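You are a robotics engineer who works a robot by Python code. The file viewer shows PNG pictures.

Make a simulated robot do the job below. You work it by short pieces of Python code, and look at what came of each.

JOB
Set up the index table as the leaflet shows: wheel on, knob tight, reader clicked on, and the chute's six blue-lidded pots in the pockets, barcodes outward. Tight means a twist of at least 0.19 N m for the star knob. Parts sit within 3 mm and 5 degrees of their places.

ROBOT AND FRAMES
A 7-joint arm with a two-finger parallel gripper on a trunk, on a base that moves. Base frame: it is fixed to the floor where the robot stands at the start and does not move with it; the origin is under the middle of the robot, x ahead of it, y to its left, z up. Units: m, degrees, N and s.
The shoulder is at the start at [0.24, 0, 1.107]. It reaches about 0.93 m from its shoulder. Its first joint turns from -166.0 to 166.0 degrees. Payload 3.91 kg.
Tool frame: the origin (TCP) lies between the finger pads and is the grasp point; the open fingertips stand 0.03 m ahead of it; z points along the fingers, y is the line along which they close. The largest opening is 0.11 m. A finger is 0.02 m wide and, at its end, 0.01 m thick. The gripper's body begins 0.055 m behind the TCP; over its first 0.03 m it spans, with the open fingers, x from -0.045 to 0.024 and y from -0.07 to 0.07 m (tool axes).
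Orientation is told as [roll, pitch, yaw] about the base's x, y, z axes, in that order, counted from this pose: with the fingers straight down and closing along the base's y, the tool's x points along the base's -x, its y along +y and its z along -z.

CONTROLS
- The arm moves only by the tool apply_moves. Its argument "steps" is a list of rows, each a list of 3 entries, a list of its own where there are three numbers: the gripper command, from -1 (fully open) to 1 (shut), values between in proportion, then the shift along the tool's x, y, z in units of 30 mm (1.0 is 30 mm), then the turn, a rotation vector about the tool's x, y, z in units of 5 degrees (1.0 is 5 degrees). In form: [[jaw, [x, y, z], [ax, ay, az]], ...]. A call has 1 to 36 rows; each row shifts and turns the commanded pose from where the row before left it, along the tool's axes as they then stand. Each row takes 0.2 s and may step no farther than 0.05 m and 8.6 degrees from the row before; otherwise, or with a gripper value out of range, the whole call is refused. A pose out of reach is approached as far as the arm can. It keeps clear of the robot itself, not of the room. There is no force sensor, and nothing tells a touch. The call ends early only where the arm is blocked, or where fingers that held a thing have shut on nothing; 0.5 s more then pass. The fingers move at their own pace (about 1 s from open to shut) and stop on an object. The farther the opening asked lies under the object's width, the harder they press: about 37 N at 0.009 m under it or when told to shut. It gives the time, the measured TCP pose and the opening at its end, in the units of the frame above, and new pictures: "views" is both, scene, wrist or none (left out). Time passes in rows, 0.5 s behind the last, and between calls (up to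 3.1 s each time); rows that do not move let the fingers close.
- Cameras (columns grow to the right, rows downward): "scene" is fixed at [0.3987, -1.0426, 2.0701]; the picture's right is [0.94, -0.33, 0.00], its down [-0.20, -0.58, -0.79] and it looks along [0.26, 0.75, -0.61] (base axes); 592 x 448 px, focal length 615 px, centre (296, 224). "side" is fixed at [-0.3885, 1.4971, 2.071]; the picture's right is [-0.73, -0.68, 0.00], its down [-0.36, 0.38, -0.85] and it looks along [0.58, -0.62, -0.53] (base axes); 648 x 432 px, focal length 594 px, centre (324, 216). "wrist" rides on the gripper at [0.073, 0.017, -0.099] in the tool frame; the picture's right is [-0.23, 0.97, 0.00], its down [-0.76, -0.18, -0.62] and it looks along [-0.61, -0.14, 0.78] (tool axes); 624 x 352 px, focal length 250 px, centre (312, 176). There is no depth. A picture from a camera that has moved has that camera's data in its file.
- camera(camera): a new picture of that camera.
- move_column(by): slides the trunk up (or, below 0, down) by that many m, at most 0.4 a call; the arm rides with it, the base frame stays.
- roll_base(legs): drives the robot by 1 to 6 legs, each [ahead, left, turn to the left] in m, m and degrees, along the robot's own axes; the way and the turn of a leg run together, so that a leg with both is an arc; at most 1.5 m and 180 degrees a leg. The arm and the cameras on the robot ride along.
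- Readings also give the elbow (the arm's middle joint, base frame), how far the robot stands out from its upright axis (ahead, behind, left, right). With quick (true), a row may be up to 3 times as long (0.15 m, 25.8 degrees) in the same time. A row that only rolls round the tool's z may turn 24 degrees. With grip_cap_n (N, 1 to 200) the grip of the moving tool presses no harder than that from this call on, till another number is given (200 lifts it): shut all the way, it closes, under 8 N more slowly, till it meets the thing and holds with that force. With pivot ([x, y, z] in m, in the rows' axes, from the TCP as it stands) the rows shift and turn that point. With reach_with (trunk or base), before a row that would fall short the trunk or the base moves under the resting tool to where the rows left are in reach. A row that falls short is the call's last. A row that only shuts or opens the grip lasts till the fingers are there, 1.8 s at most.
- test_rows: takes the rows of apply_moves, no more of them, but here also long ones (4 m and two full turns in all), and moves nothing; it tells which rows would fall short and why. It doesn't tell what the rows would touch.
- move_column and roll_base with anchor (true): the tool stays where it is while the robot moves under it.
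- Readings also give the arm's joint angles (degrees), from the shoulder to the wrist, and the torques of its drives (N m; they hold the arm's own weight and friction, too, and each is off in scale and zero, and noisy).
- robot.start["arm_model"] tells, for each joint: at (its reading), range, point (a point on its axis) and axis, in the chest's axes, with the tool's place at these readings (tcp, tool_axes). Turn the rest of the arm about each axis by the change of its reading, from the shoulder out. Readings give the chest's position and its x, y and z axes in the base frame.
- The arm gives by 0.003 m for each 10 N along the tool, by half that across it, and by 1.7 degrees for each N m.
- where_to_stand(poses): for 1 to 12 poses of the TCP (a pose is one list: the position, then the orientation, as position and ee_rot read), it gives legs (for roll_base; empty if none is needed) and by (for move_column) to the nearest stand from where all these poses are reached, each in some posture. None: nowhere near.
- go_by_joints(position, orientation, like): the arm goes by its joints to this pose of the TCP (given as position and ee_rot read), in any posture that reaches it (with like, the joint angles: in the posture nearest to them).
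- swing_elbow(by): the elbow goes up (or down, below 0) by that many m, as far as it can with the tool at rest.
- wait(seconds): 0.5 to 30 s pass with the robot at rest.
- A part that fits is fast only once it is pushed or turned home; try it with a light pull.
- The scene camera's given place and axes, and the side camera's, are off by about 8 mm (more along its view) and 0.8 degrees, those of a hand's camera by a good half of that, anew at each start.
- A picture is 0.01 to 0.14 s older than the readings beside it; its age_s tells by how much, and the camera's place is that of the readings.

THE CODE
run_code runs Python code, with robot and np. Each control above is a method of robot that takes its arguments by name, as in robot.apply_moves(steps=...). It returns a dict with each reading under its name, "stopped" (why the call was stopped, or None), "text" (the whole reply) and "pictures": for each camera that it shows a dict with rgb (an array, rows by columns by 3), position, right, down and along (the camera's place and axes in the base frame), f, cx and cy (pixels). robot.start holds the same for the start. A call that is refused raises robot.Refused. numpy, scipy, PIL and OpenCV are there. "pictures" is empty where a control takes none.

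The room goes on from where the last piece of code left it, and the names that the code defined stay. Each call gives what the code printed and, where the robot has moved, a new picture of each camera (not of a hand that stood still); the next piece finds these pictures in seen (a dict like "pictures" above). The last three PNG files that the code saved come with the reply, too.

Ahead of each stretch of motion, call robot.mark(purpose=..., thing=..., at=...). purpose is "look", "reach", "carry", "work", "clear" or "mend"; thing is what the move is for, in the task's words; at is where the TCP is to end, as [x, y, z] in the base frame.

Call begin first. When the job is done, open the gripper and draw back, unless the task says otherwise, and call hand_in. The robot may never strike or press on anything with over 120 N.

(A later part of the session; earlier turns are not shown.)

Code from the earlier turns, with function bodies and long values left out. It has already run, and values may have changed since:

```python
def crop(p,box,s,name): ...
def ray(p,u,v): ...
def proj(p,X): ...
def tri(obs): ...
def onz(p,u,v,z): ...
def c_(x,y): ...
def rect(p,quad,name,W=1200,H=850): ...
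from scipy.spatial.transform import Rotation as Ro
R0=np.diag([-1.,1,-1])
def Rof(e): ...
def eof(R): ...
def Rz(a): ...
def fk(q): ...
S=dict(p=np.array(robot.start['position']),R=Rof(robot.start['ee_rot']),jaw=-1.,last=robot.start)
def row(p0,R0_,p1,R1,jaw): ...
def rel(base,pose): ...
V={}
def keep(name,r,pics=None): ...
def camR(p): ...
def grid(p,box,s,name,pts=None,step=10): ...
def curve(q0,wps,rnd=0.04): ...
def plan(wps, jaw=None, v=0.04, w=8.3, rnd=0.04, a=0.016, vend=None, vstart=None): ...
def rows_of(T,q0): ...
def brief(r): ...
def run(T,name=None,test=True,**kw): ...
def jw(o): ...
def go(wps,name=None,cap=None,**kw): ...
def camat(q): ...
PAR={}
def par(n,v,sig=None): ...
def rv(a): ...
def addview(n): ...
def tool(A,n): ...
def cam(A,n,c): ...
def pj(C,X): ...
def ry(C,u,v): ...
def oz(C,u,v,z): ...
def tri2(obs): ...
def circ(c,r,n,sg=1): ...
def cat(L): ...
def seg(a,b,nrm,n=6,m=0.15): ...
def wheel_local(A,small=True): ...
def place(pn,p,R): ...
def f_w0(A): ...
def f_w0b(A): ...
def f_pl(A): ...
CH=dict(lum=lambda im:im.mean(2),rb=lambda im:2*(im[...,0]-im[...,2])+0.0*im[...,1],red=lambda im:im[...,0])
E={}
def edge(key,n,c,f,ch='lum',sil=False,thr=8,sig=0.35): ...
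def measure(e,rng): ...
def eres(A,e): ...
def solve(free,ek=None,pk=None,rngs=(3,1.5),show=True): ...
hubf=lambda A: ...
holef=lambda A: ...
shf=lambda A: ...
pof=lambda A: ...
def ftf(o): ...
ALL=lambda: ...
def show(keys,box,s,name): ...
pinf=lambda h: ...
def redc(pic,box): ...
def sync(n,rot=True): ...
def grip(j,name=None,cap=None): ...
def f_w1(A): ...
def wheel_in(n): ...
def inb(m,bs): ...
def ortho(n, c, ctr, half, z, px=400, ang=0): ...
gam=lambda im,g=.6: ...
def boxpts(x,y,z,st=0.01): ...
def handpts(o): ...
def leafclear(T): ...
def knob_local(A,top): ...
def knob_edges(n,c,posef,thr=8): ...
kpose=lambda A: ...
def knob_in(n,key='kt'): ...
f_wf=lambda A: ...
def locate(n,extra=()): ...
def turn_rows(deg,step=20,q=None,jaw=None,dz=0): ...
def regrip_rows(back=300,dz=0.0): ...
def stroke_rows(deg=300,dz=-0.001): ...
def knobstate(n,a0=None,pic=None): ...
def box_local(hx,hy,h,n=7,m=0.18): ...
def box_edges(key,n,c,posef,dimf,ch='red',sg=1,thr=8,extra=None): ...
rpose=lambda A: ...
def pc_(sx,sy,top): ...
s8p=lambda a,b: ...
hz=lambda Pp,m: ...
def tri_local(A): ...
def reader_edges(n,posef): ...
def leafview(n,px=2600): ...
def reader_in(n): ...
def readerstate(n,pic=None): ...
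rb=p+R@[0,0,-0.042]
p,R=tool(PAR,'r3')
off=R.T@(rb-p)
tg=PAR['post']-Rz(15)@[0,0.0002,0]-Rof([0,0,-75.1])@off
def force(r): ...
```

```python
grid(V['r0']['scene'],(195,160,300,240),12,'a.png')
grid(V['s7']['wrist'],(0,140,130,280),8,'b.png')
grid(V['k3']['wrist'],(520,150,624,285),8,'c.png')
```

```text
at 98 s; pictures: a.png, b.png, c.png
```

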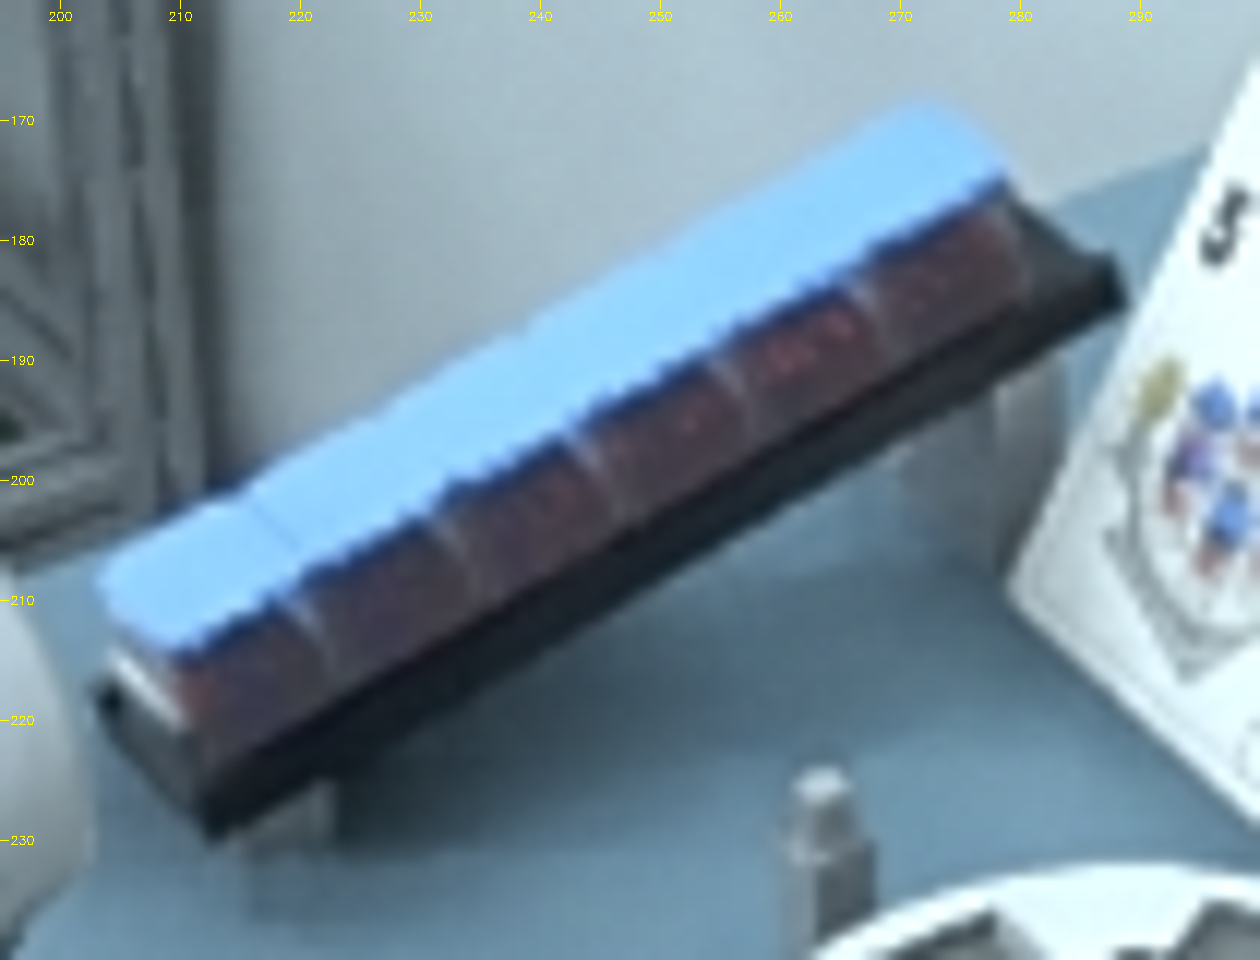

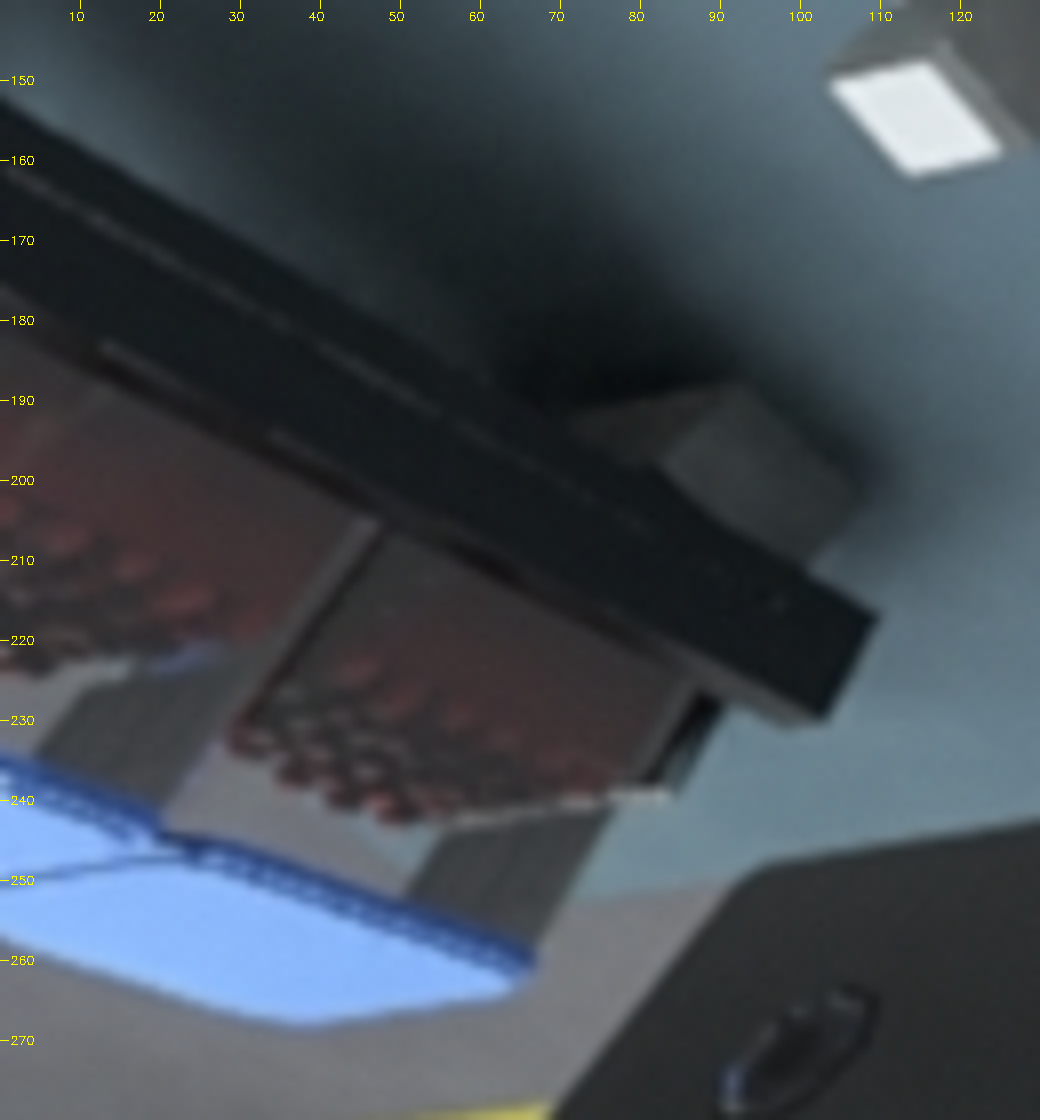

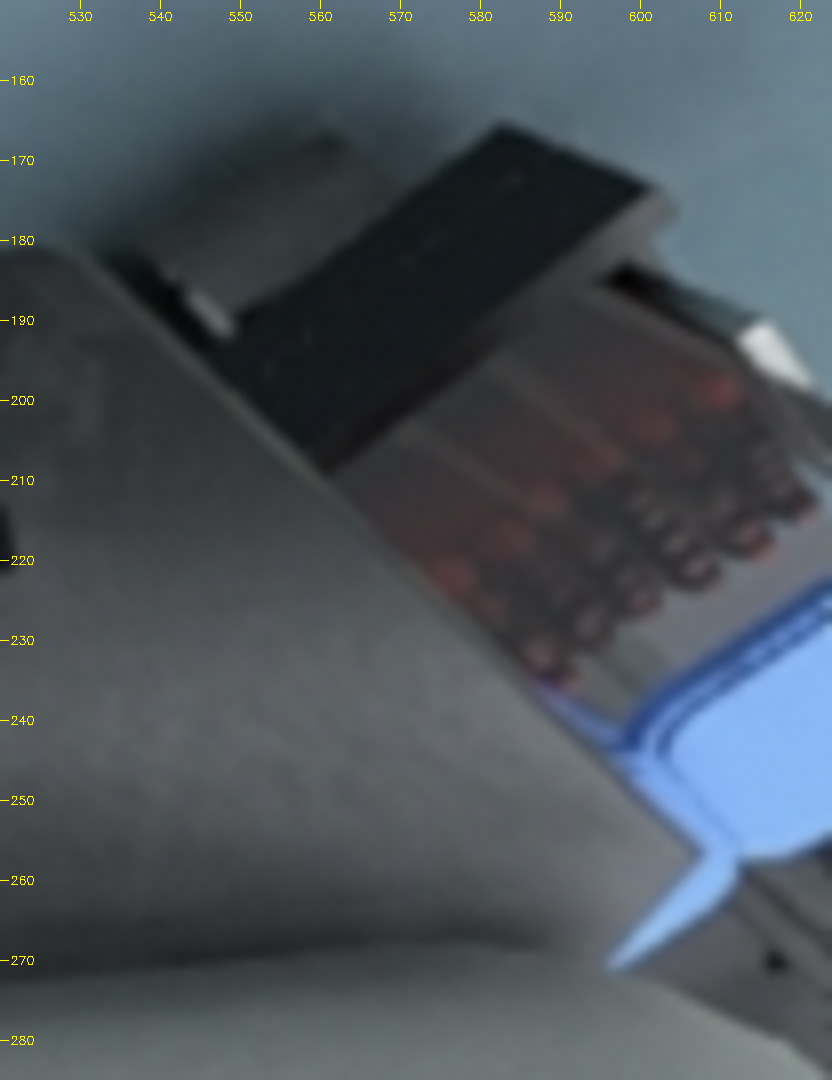

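```python
a_=lambda x,y:('s0','scene',195+x/12,160+y/12);d_=lambda x,y:('s0','side',190+x/10,235+y/10)
w7=lambda x,y:('s7','wrist',x/8,140+y/8);w3=lambda x,y:('k3','wrist',520+x/8,150+y/8)
cs={}
for n,o in dict(lowL=[a_(85,572),d_(915,590)],lowR=[a_(160,662),d_(997,503)],upL=[a_(935,90),d_(192,192)],upR=[a_(1010,165),d_(275,122)],railR=[w7(828,722),w3(655,188)],botR=[w7(880,615),w3(503,122),a_(215,842)]).items():
    cs[n],e=tri2(o);print(n,cs[n],e,Rz(-15)@cs[n])
lo=(cs['lowL']+cs['lowR'])/2;up=(cs['upL']+cs['upR'])/2;d=up-lo
print(lo,np.linalg.norm(d)/6,np.degrees(np.arctan2(d[1],d[0])),np.degrees(np.arcsin(d[2]/np.linalg.norm(d))))
CH['blue']=lambda im:np.clip(im[...,2],0,255)
par('ch',[*lo,15,np.degrees(np.arcsin(d[2]/np.linalg.norm(d)))],np.array([.003,.003,.003,2,2]));par('lg',[0.044,0.021],0.002)
def chR(A): return Ro.from_euler('xyz',[0,-A['ch'][4],A['ch'][3]],degrees=True).as_matrix()
def f_row(A):
    L,h=6*A['lg'][0],A['lg'][1];p,nn=cat([seg([0,-h,0],[L,-h,0],[0,-1,0],60,.03),seg([0,h,0],[L,h,0],[0,1,0],60,.03),seg([0,-h,0],[0,h,0],[-1,0,0],8,.25),seg([L,-h,0],[L,h,0],[1,0,0],8,.25)])
    R=chR(A);return p@R.T+A['ch'][:3],nn@R.T,np.cross(nn,[0,0,1])@R.T
ks=[]
for n,c in (('r0','scene'),('s0','side'),('s7','wrist')): edge('row'+c,n,c,f_row,'blue');ks.append('row'+c)
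solve(['ch','lg'],ek=ks,pk=[],rngs=(3,2,1.5))
for n in ('railR','botR'): print(n,chR(PAR).T@(cs[n]-PAR['ch'][:3]))
```

```text
lowL [0.6636 0.5589 0.9225] [0. 0.] [0.7857 0.3681 0.9225]
lowR [0.674  0.5131 0.9228] [0.0009 0.0009] [0.7838 0.3212 0.9228]
upL [0.9241 0.6247 0.9805] [0.002 0.002] [1.0543 0.3642 0.9805]
upR [0.9332 0.583  0.9804] [0.0005 0.0005] [1.0523 0.3216 0.9804]
railR [0.679  0.5031 0.8807] [0.0003 0.0003] [0.786  0.3102 0.8807]
botR [0.6819 0.5054 0.8624] [0.0002 0.0006 0.0025] [0.7895 0.3117 0.8624]
[0.6688 0.536  0.9226] 0.04578514345988796 14.626246812653688 12.15708812408725
ch [ 0.6695  0.5357  0.9224 14.7118 12.1323] +- [0.0004 0.0003 0.0002 0.0967 0.0701]
lg [0.0447 0.0225] +- [0.0001 0.0001]
{'rowscene': (128, 0.2), 'rowside': (132, 0.27), 'rowwrist': (10, 0.4)}
{}
railR [-0.0079 -0.034  -0.041 ]
botR [-0.0084 -0.0325 -0.0595]
at 98 s; pictures: none, as the robot has not moved
```

```python
Rc=chR(PAR);POT=PAR['ch'][:3]+Rc@[0.0223,0,0];NRM=Rc[:,2];UPH=Rc[:,0];SL=PAR['ch'][4];print(POT)
q=S['q'].copy()
robot.mark(purpose='clear',thing='reader',at=[q[0],q[1],1.005])
grip(jw(0.066))
T=plan([[q[0],q[1],1.02,0,0,q[5]],[*(POT+0.09*NRM),0,-SL,14.9],[*(POT+0.05*NRM),0,-SL,14.9]],rnd=[0.025,0.02],v=0.04,a=0.014)
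print(len(T),leafclear(T));assert leafclear(T)>0.025
robot.mark(purpose='reach',thing='blue-lidded pot',at=list(POT))
run(T,'a0');print(*addview('a0'))
crop(V['a0']['wrist'],(0,0,624,352),2.4,'c.png')
grid(V['a0']['wrist'],(245,45,385,185),7,'a.png')
```

```text
[0.6906 0.5412 0.9271]
t 98.5 pos [0.8216, 0.3963, 0.9572] [0.0, 0.2, -75.5] open 0.0664 | cmd [  0.822    0.3979   0.9572   0.       0.     -75.1   ] | stop None
   j [28.6, 103.2, -89.9, 114.1, -78.0, 84.5, -4.4] tau [0.22, 16.7, 10.35, -2.25, -0.24, 0.37, 0.02] elb [0.8509, 0.0338, 1.1852] chest z 1.107
16 0.117
t 102.2 pos [0.6791, 0.5373, 0.9778] [0.1, -12.4, 14.7] open 0.0664 | cmd [  0.6804   0.5385   0.976    0.     -12.1323  14.9   ] | stop None
   j [-1.7, 104.6, -89.4, 110.3, -87.6, 90.1, -67.8] tau [0.66, 16.2, 10.53, -1.45, -0.52, 0.31, 0.01] elb [0.8277, 0.2176, 1.1962] chest z 1.1069
[0.6807 0.5374 0.977 ] [  0.0364 -12.3452  14.8786]
at 102 s; pictures: scene, wrist, side, c.png, a.png
```

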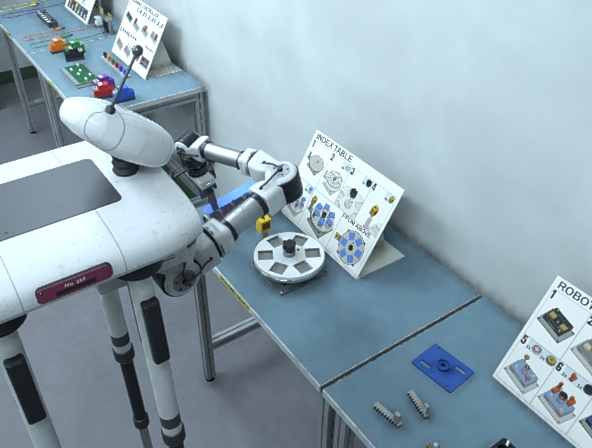

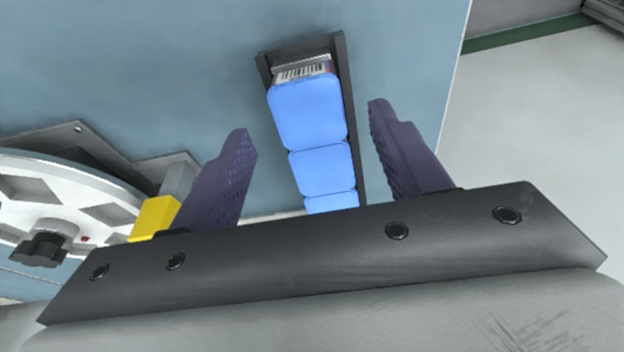

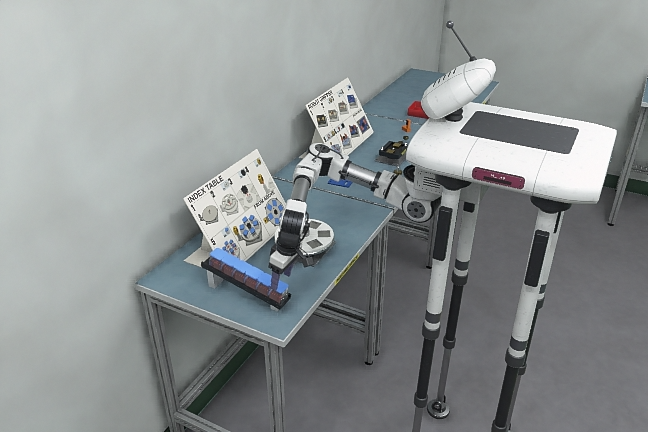

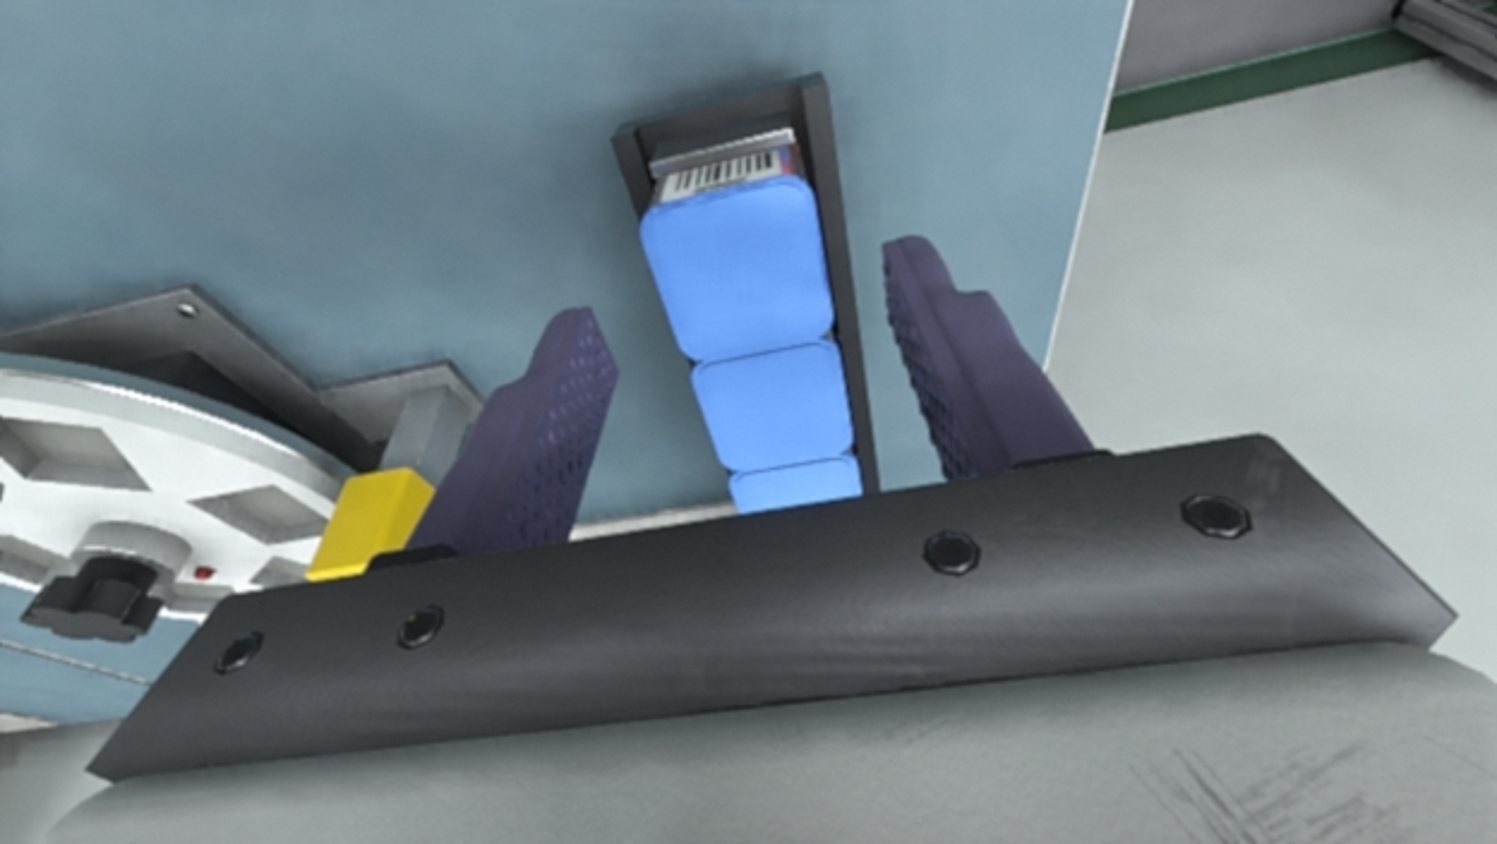

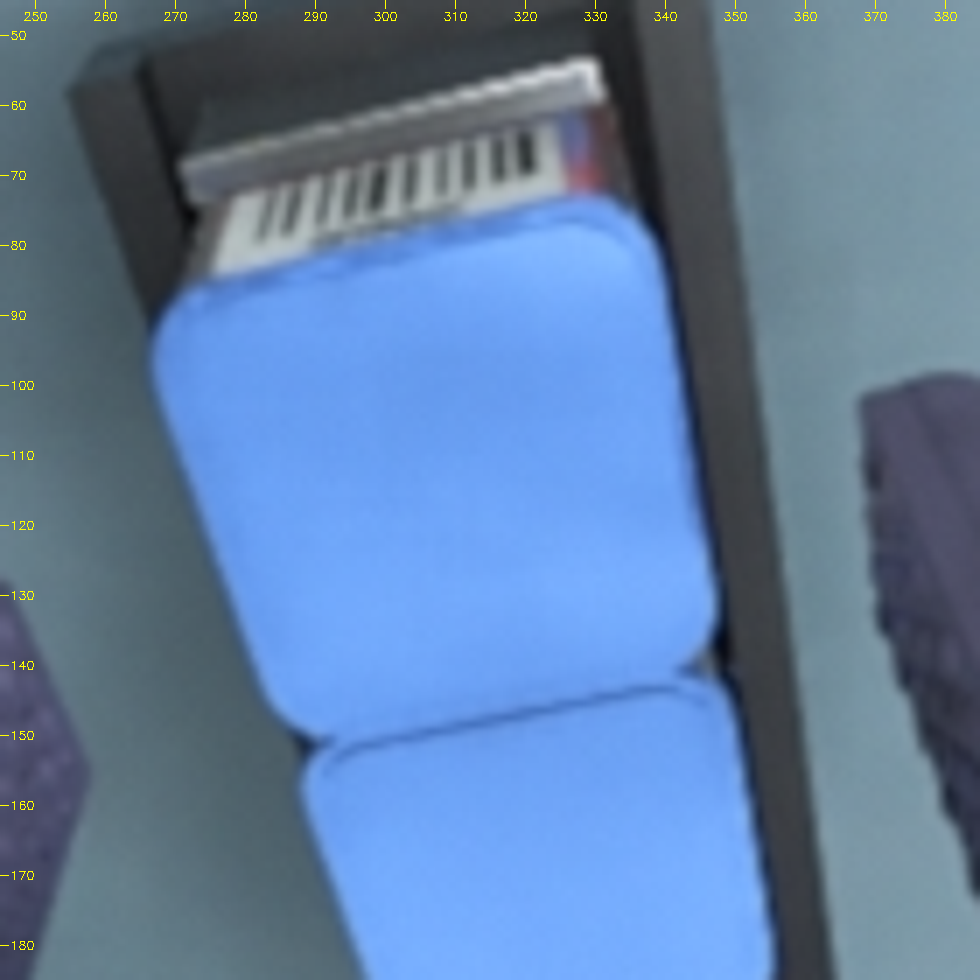

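```python
CH['bl']=lambda im:im[...,2]-0.3*im[...,0]
par('lid',[0.0222,0.0222,0.007,0.004],np.array([.001,.001,.002,.002]))
def lid_local(A,top):
    hx,hy,rc,t=A['lid'];z=0 if top else -t;L=[]
    for s in (1,-1):
        L+=[seg([s*hx,-hy+rc,z],[s*hx,hy-rc,z],[s,0,0],10,.04),seg([-hx+rc,s*hy,z],[hx-rc,s*hy,z],[0,s,0],10,.04)]
        for s2 in (1,-1):
            b=np.radians([18,36,54,72]);u=np.stack([s*np.cos(b),s2*np.sin(b),0*b],1);L.append((np.array([s*(hx-rc),s2*(hy-rc),z])+rc*u,u))
    return cat(L)
def lid_edges(n,c,posef,tag=''):
    ks=[]
    for top in (1,0):
        k=f'l{top}{n}{c}{tag}';f=(lambda top:lambda A:place(lid_local(A,top),*posef(A)))(top);edge(k,n,c,f,'bl',thr=18)
        def sel(X,m,f=f,top=top):
            vv=cam(PAR,n,c)['o']-X;d=(vv*f(PAR)[1]).sum(1);return d<0 if top else d>0
        E[k]['sel']=sel;ks.append(k)
    return ks
def potpose(A): return POT+Rc@A['pt'][:3],Rc@Rz(A['pt'][3])
def findpot(n,free=('pt',),pic=None):
    par('pt',np.zeros(4),np.array([.004,.004,.0007,4]))
    ks=lid_edges(n,'wrist',potpose);solve(list(free),ek=ks,pk=[],rngs=(6,3,1.5))
    if pic: show(ks,(235,45,385,215),6,pic)
    nok=sum((np.abs(eres(PAR,E[k]))<.6).sum() for k in ks)
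    for k in ks: del E[k]
    return nok
findpot('a0',('pt','lid'),'a.png')
p,R=tool(PAR,'a0');print(R.T@(potpose(PAR)[0]-p))
X,e=tri2([('a0','wrist',245+178/7,45+160/7),w7(675,797),w3(770,322)]);print('stop top',Rc.T@(X-POT),e)
```

```text
pt [ 0.0013 -0.0014  0.      0.0442] +- [0.0004 0.0001 0.0007 0.2663]
lid [0.0227 0.0219 0.0072 0.0029] +- [0.0002 0.0001 0.0003 0.001 ]
{'l1a0wrist': (30, 0.08), 'l0a0wrist': (13, 0.18)}
{}
[-0.0016 -0.0004  0.0515]
stop top [-0.0249 -0.0214 -0.0282] [0.0004 0.0006 0.0002]
at 102 s; pictures: a.png
```

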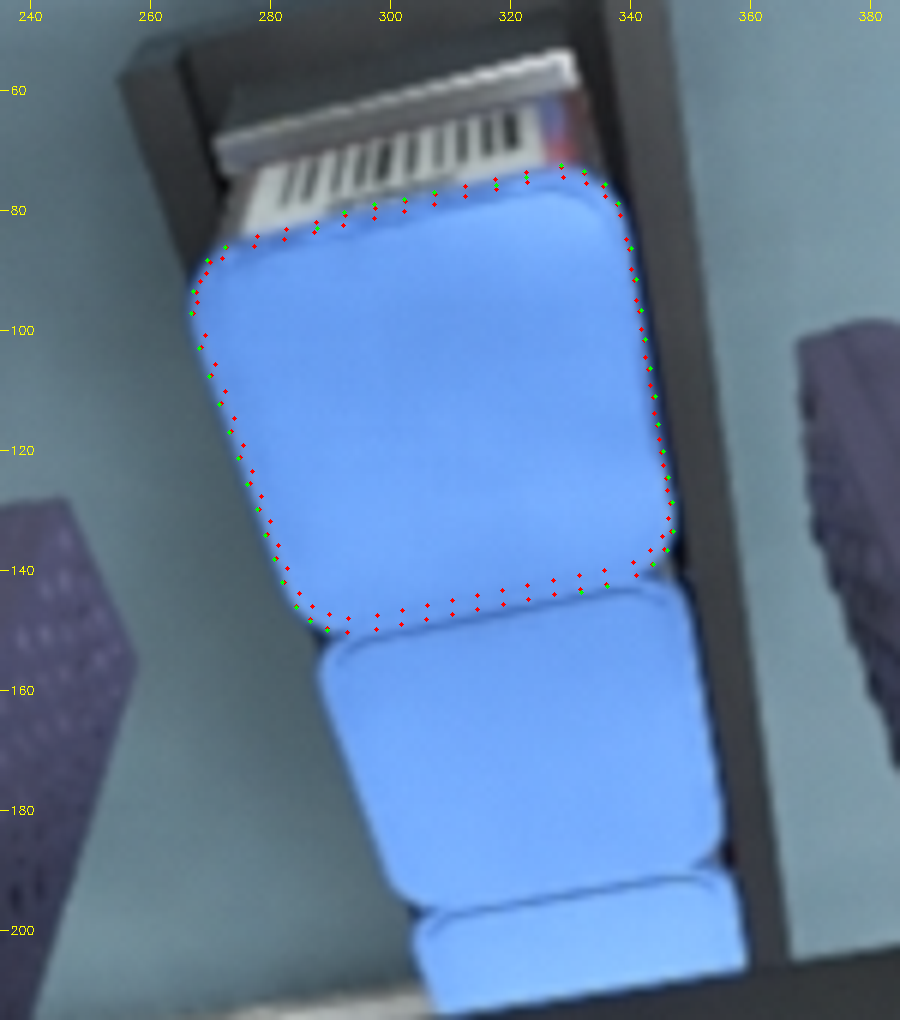

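```python
sync('a0');g=potpose(PAR)[0]-0.0003*UPH
robot.mark(purpose='reach',thing='blue-lidded pot',at=list(g))
go([[*(g+0.035*NRM),0,-12,14.8],[*g,0,-12,14.8]],'a1',v=0.018,a=0.008,rnd=0.01);addview('a1')
def pot_in(n):
    def f(A):
        p,R=tool(A,n);return p+R@A['pi'][:3],R@R0@rv(A['pi'][3:])
    return f
def potstate(n,free=('pi',),pic=None,sz=.002):
    par('pi',np.zeros(6),np.array([.003,.003,sz,.3,.5,3]))
    ks=lid_edges(n,'wrist',pot_in(n));solve(list(free),ek=ks,pk=[],rngs=(6,3,1.5))
    if pic: show(ks,(225,55,395,225),6,pic)
    nok=sum((np.abs(eres(PAR,E[k]))<.6).sum() for k in ks)
    for k in ks: del E[k]
    return nok
nok=potstate('a1',pic='a.png')
if np.abs(PAR['pi'][:2]).max()<0.0025 and nok>25:
    grip(1,'a2',cap=15);addview('a2');potstate('a2',pic='b.png')
```

```text
sync [-0.5323 -1.1823  1.4086] [ 0.0682 -0.2403 -0.1107]
t 103.8 pos [0.691, 0.5399, 0.9252] [0.0, -11.7, 14.8] open 0.0664 | cmd [  0.6919   0.5402   0.9274   0.     -12.      14.8   ] | stop None
   j [-1.6, 100.9, -94.5, 109.7, -92.2, 86.4, -68.3] tau [0.22, 17.27, 10.5, -1.09, -0.48, 0.45, 0.02] elb [0.8321, 0.2195, 1.1671] chest z 1.1069
pi [-0.0009 -0.     -0.0001 -0.1678 -0.3315 -0.1932] +- [0.0002 0.     0.0002 0.2525 0.3216 0.2679]
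{'l1a1wrist': (25, 0.1), 'l0a1wrist': (10, 0.96)}
{}
t 105.5 pos [0.6909, 0.5399, 0.9251] [0.0, -11.7, 14.8] open 0.0429 | cmd [  0.6919   0.5402   0.9274   0.     -12.      14.8   ] | stop None
   j [-1.6, 100.8, -94.5, 109.7, -92.2, 86.4, -68.3] tau [0.4, 17.48, 10.91, -1.8, -0.41, 0.42, 0.06] elb [0.8321, 0.2195, 1.1671] chest z 1.1069
pi [-0.0001  0.0002 -0.0006  0.0854 -0.4562 -1.2061] +- [0.0002 0.0002 0.0004 0.291  0.412  0.5718]
{'l1a2wrist': (16, 0.67), 'l0a2wrist': (9, 0.46)}
{}
at 106 s; pictures: scene, wrist, side, a.png, b.png
```

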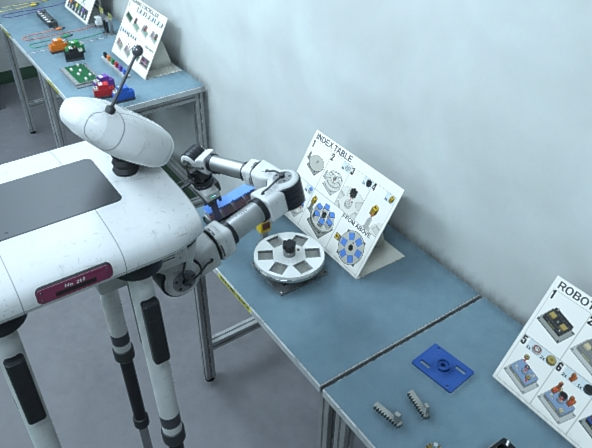

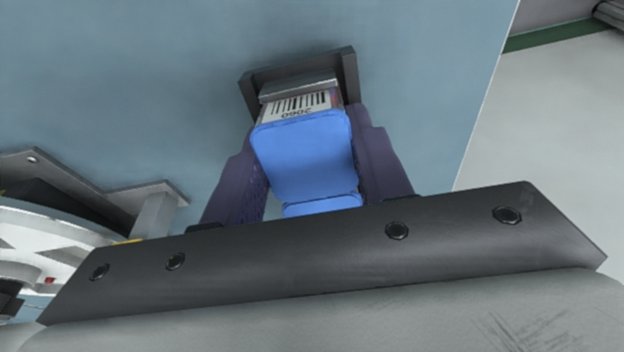

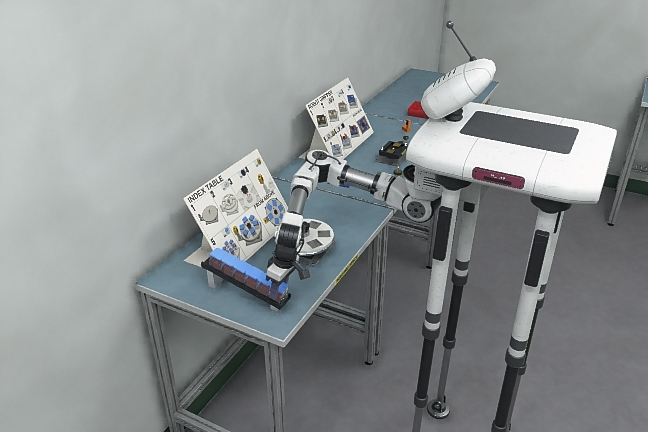

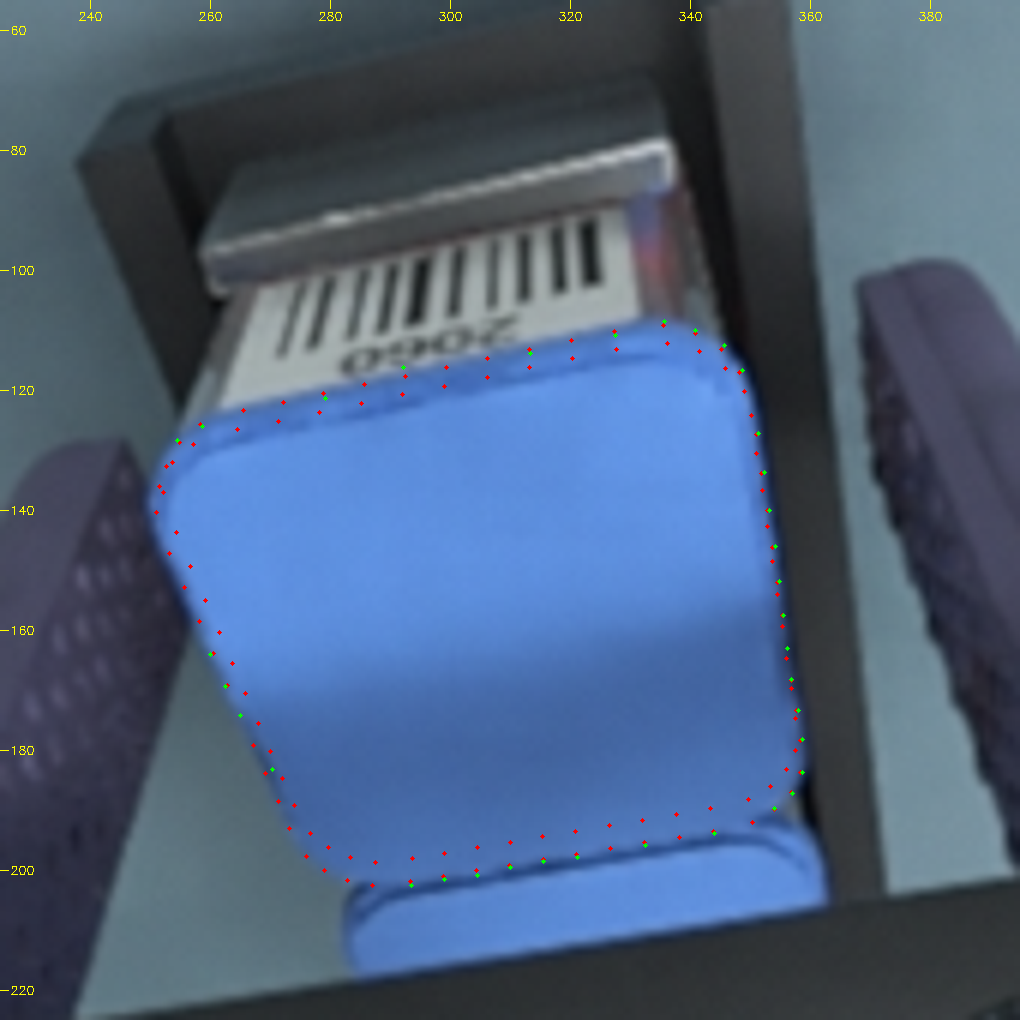

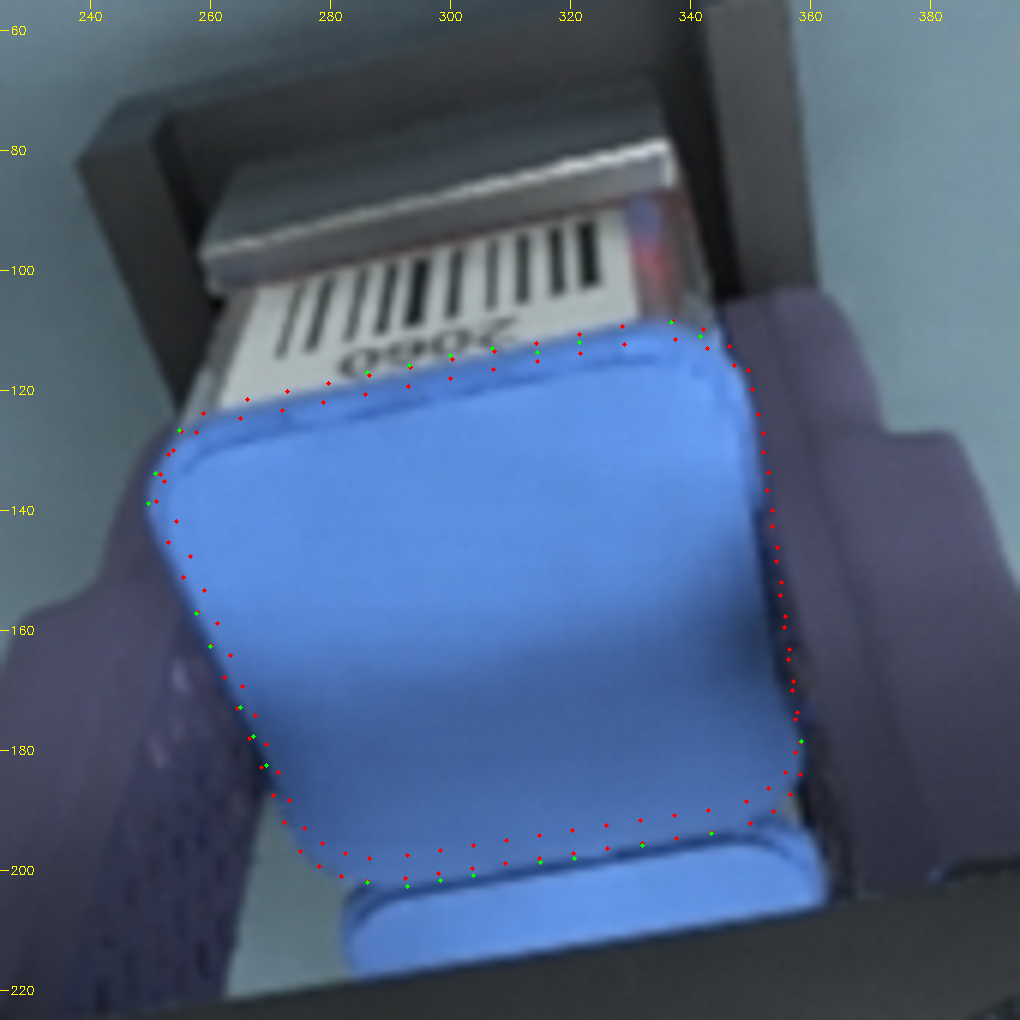

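```python
def pocket(phi):
    a=phi+PAR['wf'][3]-15;return PAR['wf'][:3]+Rz(a)@[0.07,0,0],a
def carry(phi,yaw,name,z=0.974):
    c,a=pocket(phi);yaw=yaw+PAR['wf'][3]-15;q=S['q'].copy()
    T=plan([[*(q[:3]+0.10*NRM),*q[3:6]],[c[0],c[1],1.028,0,0,yaw],[c[0],c[1],z,0,0,yaw]],rnd=[0.04,0.025],v=0.042,a=0.012,vstart=(0.05,0.016))
    print(len(T),leafclear(T));assert leafclear(T)>0.025
    robot.mark(purpose='carry',thing='blue-lidded pot',at=[c[0],c[1],0.95])
    run(T,name);locate(name)
carry(225,45,'a3');potstate('a3',pic='a.png')
```

```text
17 0.188
t 109.2 pos [0.8075, 0.2112, 0.9723] [0.1, 0.1, 44.8] open 0.0429 | cmd [ 0.8085  0.2138  0.974   0.      0.     45.1773] | stop None
   j [60.1, 94.9, -78.8, 135.0, -78.5, 94.3, -134.1] tau [0.08, 14.27, 9.44, -1.8, -0.24, 0.29, 0.07] elb [0.7782, -0.1449, 1.1431] chest z 1.1065
  seen tool [0.8083 0.2121 0.9723] [ 0.1029 -0.0371 44.9943] minus cmd mm [-0.2  -1.74 -1.66] n 98 res 0.16
pi [ 0.0006  0.0011 -0.0019  0.0959 -0.0818 -0.0833] +- [0.0003 0.0002 0.0005 0.2917 0.4762 0.6422]
{'l1a3wrist': (13, 0.21), 'l0a3wrist': (7, 0.76)}
{}
at 109 s; pictures: scene, wrist, side, a.png
```

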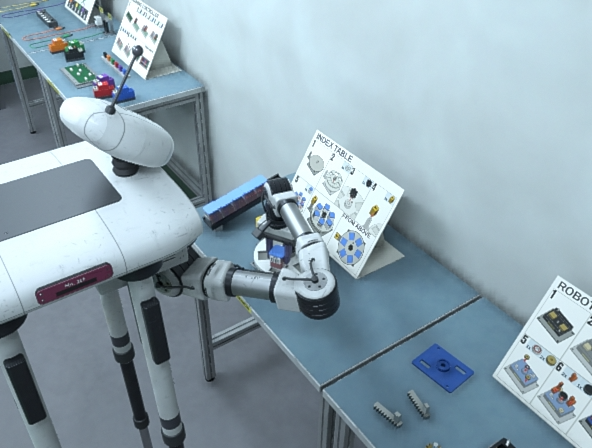

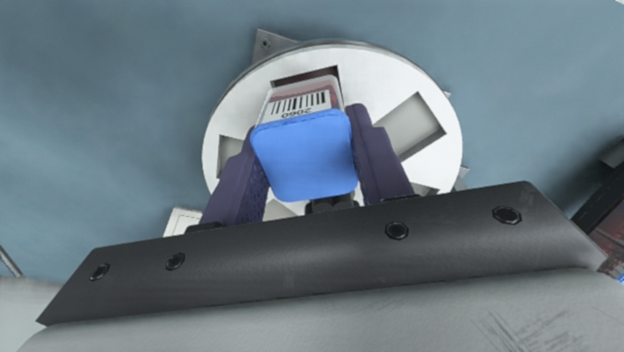

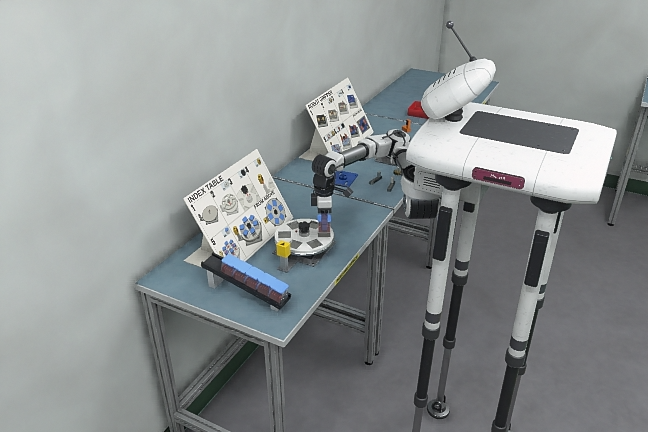

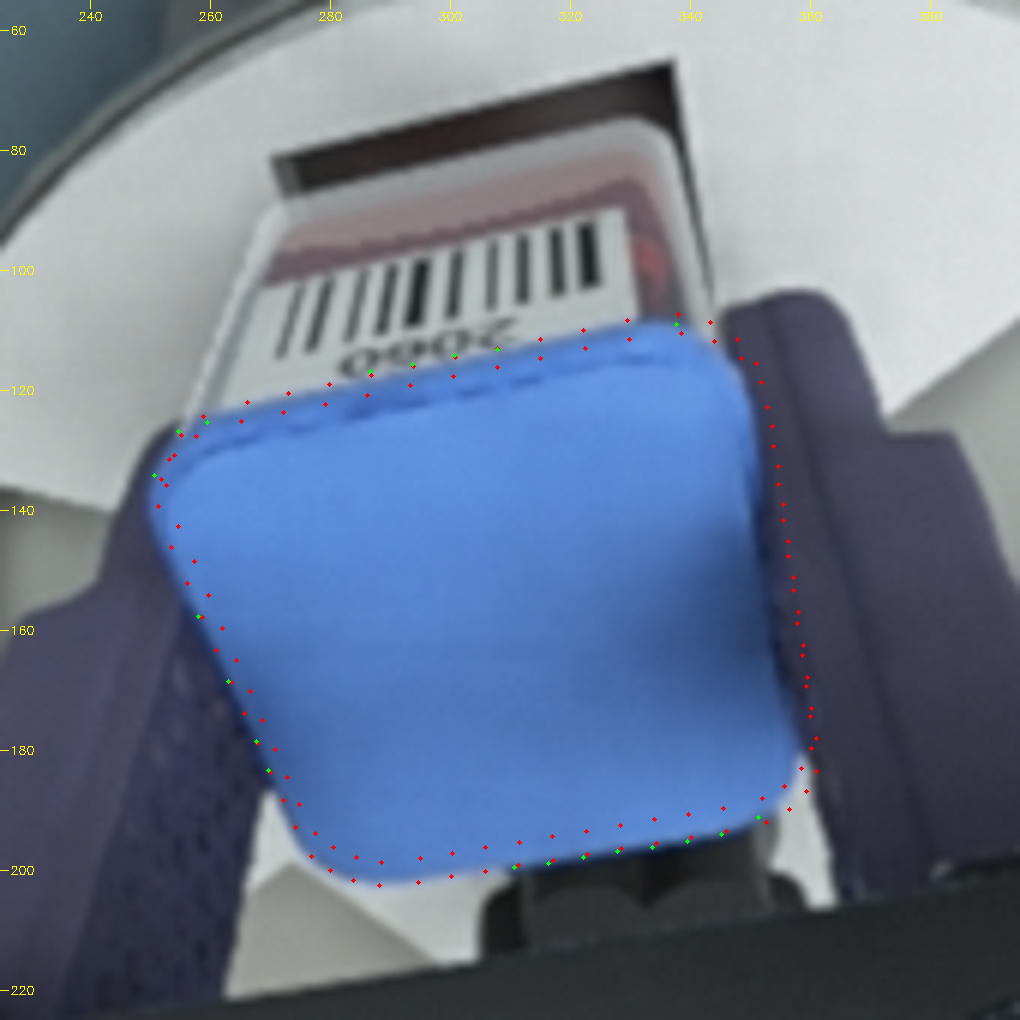

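```python
def nomask(n):
    class _:
        def __enter__(s): s.m=V[n]['wrist'].pop('mask')
        def __exit__(s,*a): V[n]['wrist']['mask']=s.m
    return _()
CH['bl']=lambda im:im[...,2]-0.7*im[...,0]
def potstate(n,free=('pi',),pic=None,held=True):
    par('pi',[0,-0.0001,0,0,0,0],np.array([.003,.0002 if held else .003,.002,.1,.2,.4 if held else 3]))
    with nomask(n):
        ks=lid_edges(n,'wrist',pot_in(n))
        if held:
            for k in ks:
                L=lid_local(PAR,1)[0];good=~((L[:,1]>0.02)&(L[:,0]>-0.013)&(L[:,0]<0.018))
                E[k]['sel']=(lambda s0:lambda X,m:s0(X,m)&good)(E[k]['sel'])
        solve(list(free),ek=ks,pk=[],rngs=(5,3,1.5))
    if pic: show(ks,(225,55,395,225),6,pic)
    nok=sum((np.abs(eres(PAR,E[k]))<.6).sum() for k in ks)
    for k in ks: del E[k]
    return nok
par('lid',[0.0228,0.0219,0.007,0.003],np.array([.001,.0001,.002,.001]))
potstate('a1',('pi','lid'),held=False);potstate('a3',('pi','lid'),'a.png')
C=cam(PAR,'a3','wrist');p,R=pot_in('a3')(PAR)
for H in (0.048,0.05,0.052,0.054):
    print(H,[R.T@(oz(C,225+a/6,55+b/6,p[2]-H)-p) for a,b in ((320,192),(600,123))])
for a,b in ((680,160),(708,280),(250,245),(200,380)):
    d=R.T@ry(C,225+a/6,55+b/6);o=R.T@(C['o']-p);print('side',o+d*((-0.016 if a>400 else -0.02)-o[0])/d[0])
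def potpts(p,R,H=0.052): return np.vstack([lid_local(PAR,1)[0],lid_local(PAR,1)[0]*.955-[0,0,H]])@R.T+p
grid(V['a3']['side'],(305,200,350,250),20,'b.png',[pj(cam(PAR,'a3','side'),potpts(p,R))])
show(['wa3'],(190,30,480,220),4,'c.png')
```

```text
pi [-0.0004  0.     -0.0004 -0.0058  0.0216 -0.0234] +- [0.0004 0.0001 0.0005 0.0991 0.1987 0.2181]
lid [0.0223 0.0219 0.0067 0.0029] +- [0.0002 0.0001 0.0003 0.0006]
{'l1a1wrist': (21, 0.19), 'l0a1wrist': (14, 0.3)}
{}
pi [-0.0014 -0.0001  0.0008  0.019   0.0655  0.1661] +- [0.0004 0.0001 0.0005 0.0989 0.1981 0.2331]
lid [0.0233 0.0219 0.0069 0.0016] +- [0.0002 0.0001 0.0003 0.0007]
{'l1a3wrist': (27, 0.65), 'l0a3wrist': (15, 0.25)}
{}
0.048 [array([-0.0227, -0.0128, -0.048 ]), array([-0.0229,  0.0145, -0.048 ])]
0.05 [array([-0.0221, -0.0133, -0.05  ]), array([-0.0223,  0.0145, -0.05  ])]
0.052 [array([-0.0215, -0.0137, -0.052 ]), array([-0.0216,  0.0144, -0.052 ])]
0.054 [array([-0.0208, -0.0141, -0.054 ]), array([-0.021 ,  0.0144, -0.054 ])]
side [-0.016   0.0213 -0.0533]
side [-0.016   0.0213 -0.0239]
side [-0.02   -0.0206 -0.046 ]
side [-0.02   -0.0205 -0.0171]
at 109 s; pictures: a.png, b.png, c.png
```

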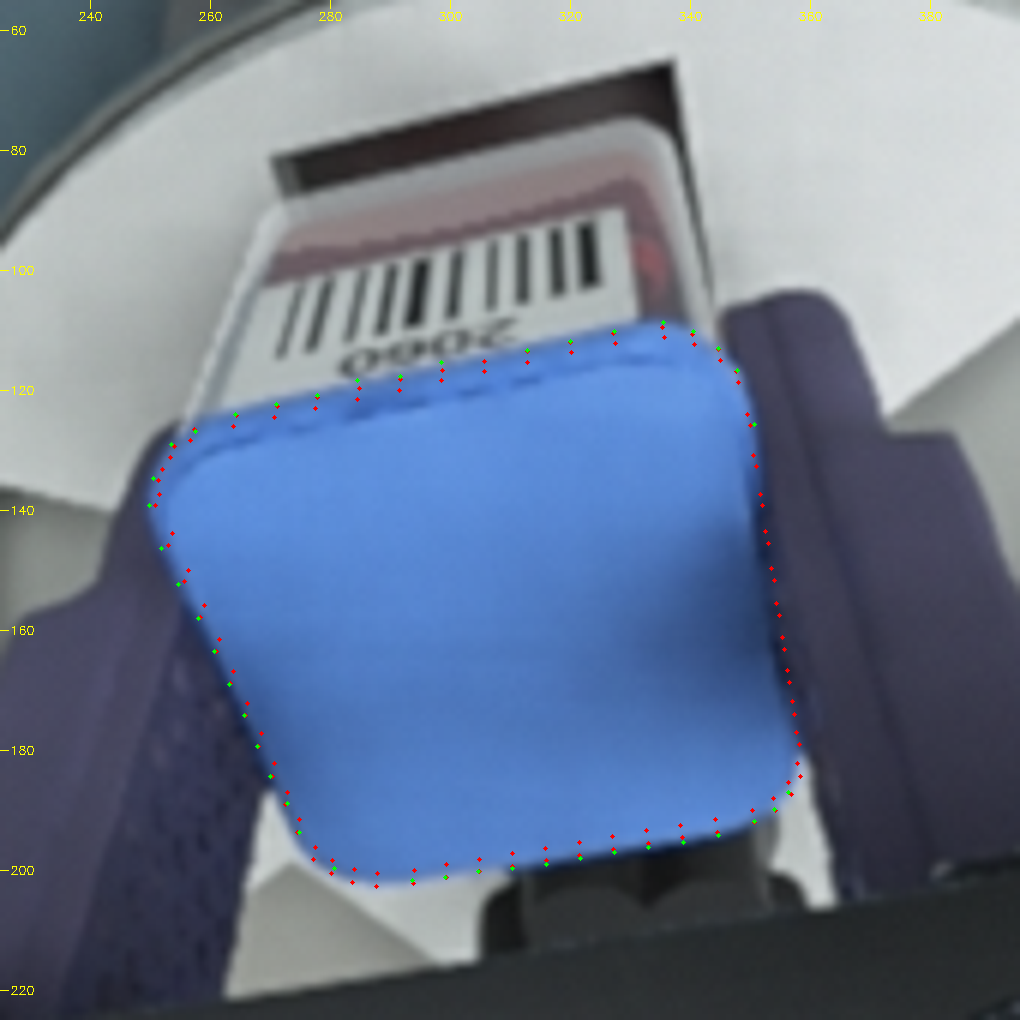

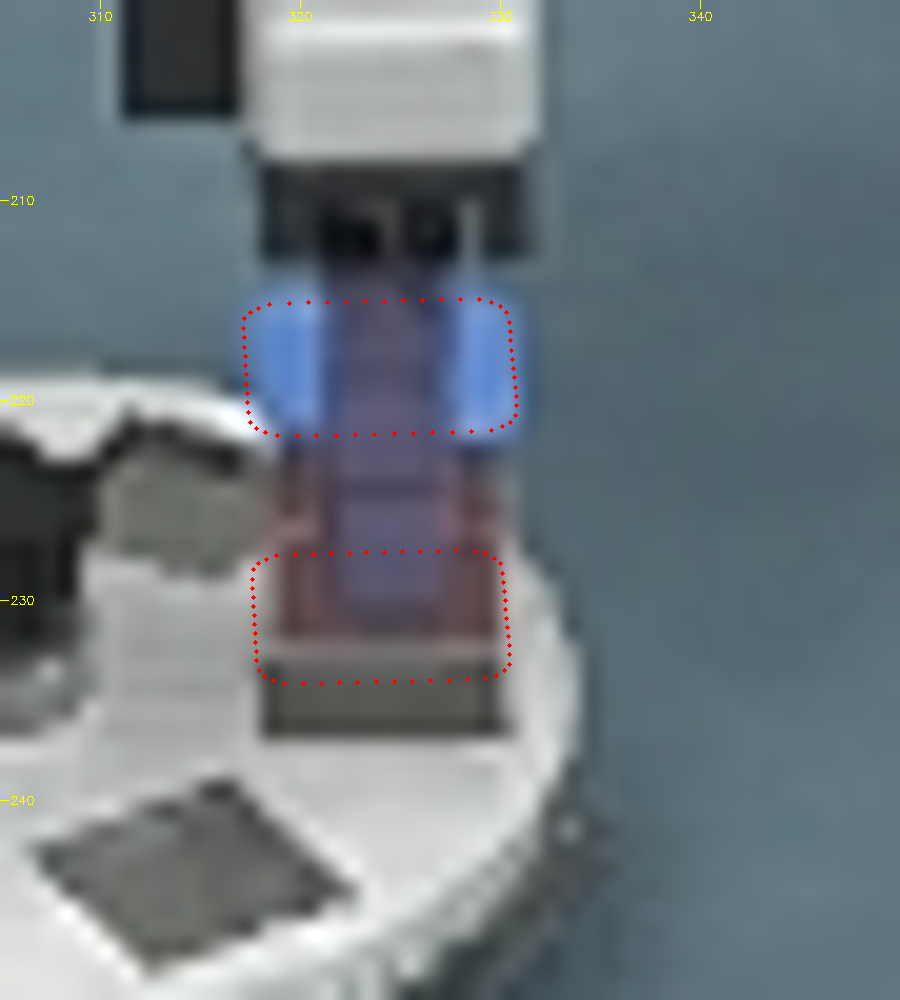

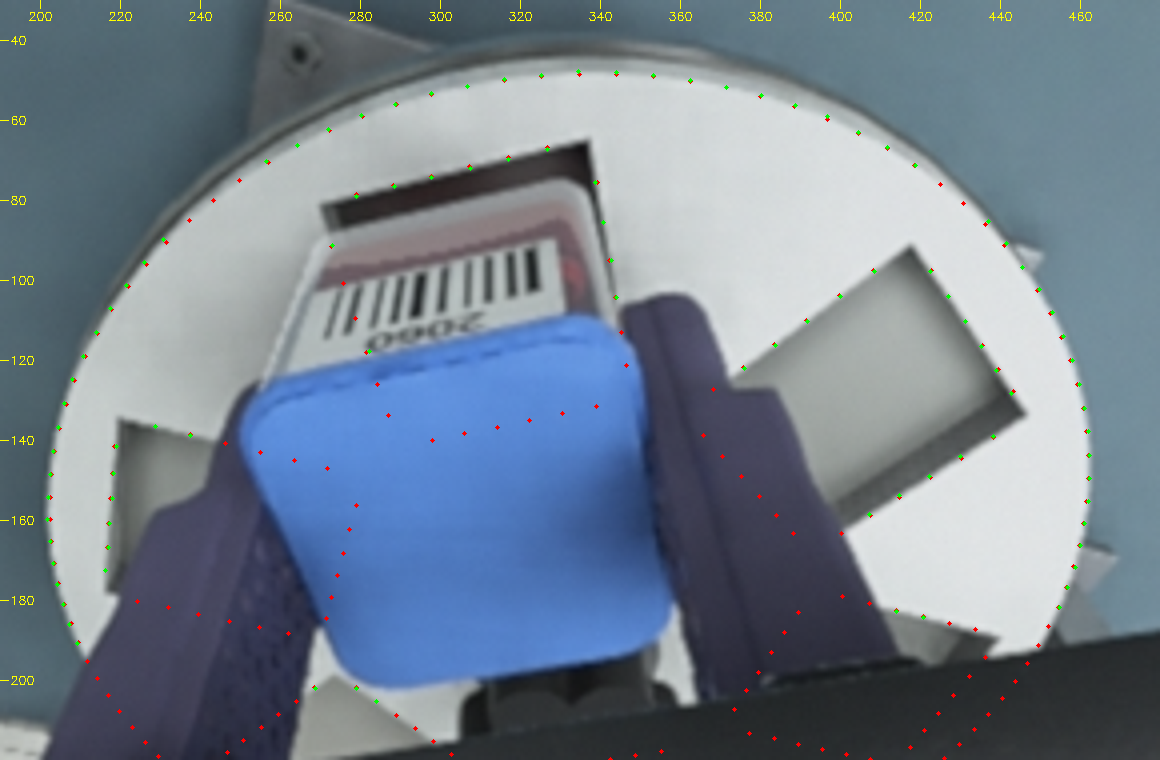

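```python
sync('a3');c,a=pocket(225);yaw=a-180;tg=c-Rof([0,0,yaw])@[-0.0003,0,0]
robot.mark(purpose='carry',thing='blue-lidded pot',at=[tg[0],tg[1],0.946])
go([[tg[0],tg[1],0.963,0,0,yaw],[tg[0],tg[1],0.952,0,0,yaw]],'a4',v=0.005,a=0.003,rnd=0.003)
p,R=locate('a4')
grid(V['a4']['wrist'],(225,55,395,225),6,'a.png')
if p[2]<0.9542:
    go([[tg[0],tg[1],0.9455,0,0,yaw]],'a5',v=0.004,a=0.003);locate('a5');grid(V['a5']['wrist'],(225,55,395,225),6,'b.png')
```

```text
sync [-0.1989 -1.7406 -1.66  ] [ 0.1029 -0.0371 -0.183 ]
t 110.7 pos [0.8076, 0.2145, 0.9531] [0.1, 0.2, 44.9] open 0.0429 | cmd [ 0.8083  0.2136  0.952   0.      0.     45.1773] | stop None
   j [59.8, 93.7, -81.9, 135.5, -81.5, 93.0, -133.7] tau [0.13, 14.02, 9.85, -1.89, -0.43, 0.11, 0.04] elb [0.7827, -0.1466, 1.1341] chest z 1.1064
  seen tool [0.8079 0.2143 0.9525] [ 0.0847  0.1429 45.0053] minus cmd mm [-0.34  0.67  0.45] n 88 res 0.19
t 111.6 pos [0.8072, 0.2141, 0.947] [0.1, 0.3, 45.2] open 0.0429 | cmd [ 0.8083  0.2136  0.9455  0.      0.     45.1773] | stop None
   j [59.6, 93.4, -82.9, 135.5, -82.3, 92.8, -133.9] tau [-0.25, 13.81, 9.3, -1.65, -0.6, -0.31, -0.02] elb [0.7815, -0.1456, 1.1327] chest z 1.1065
  seen tool [0.8079 0.2143 0.947 ] [-0.0153  0.2885 45.3758] minus cmd mm [-0.35  0.73  1.48] n 87 res 0.16
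at 112 s; pictures: scene, wrist, side, a.png, b.png
```

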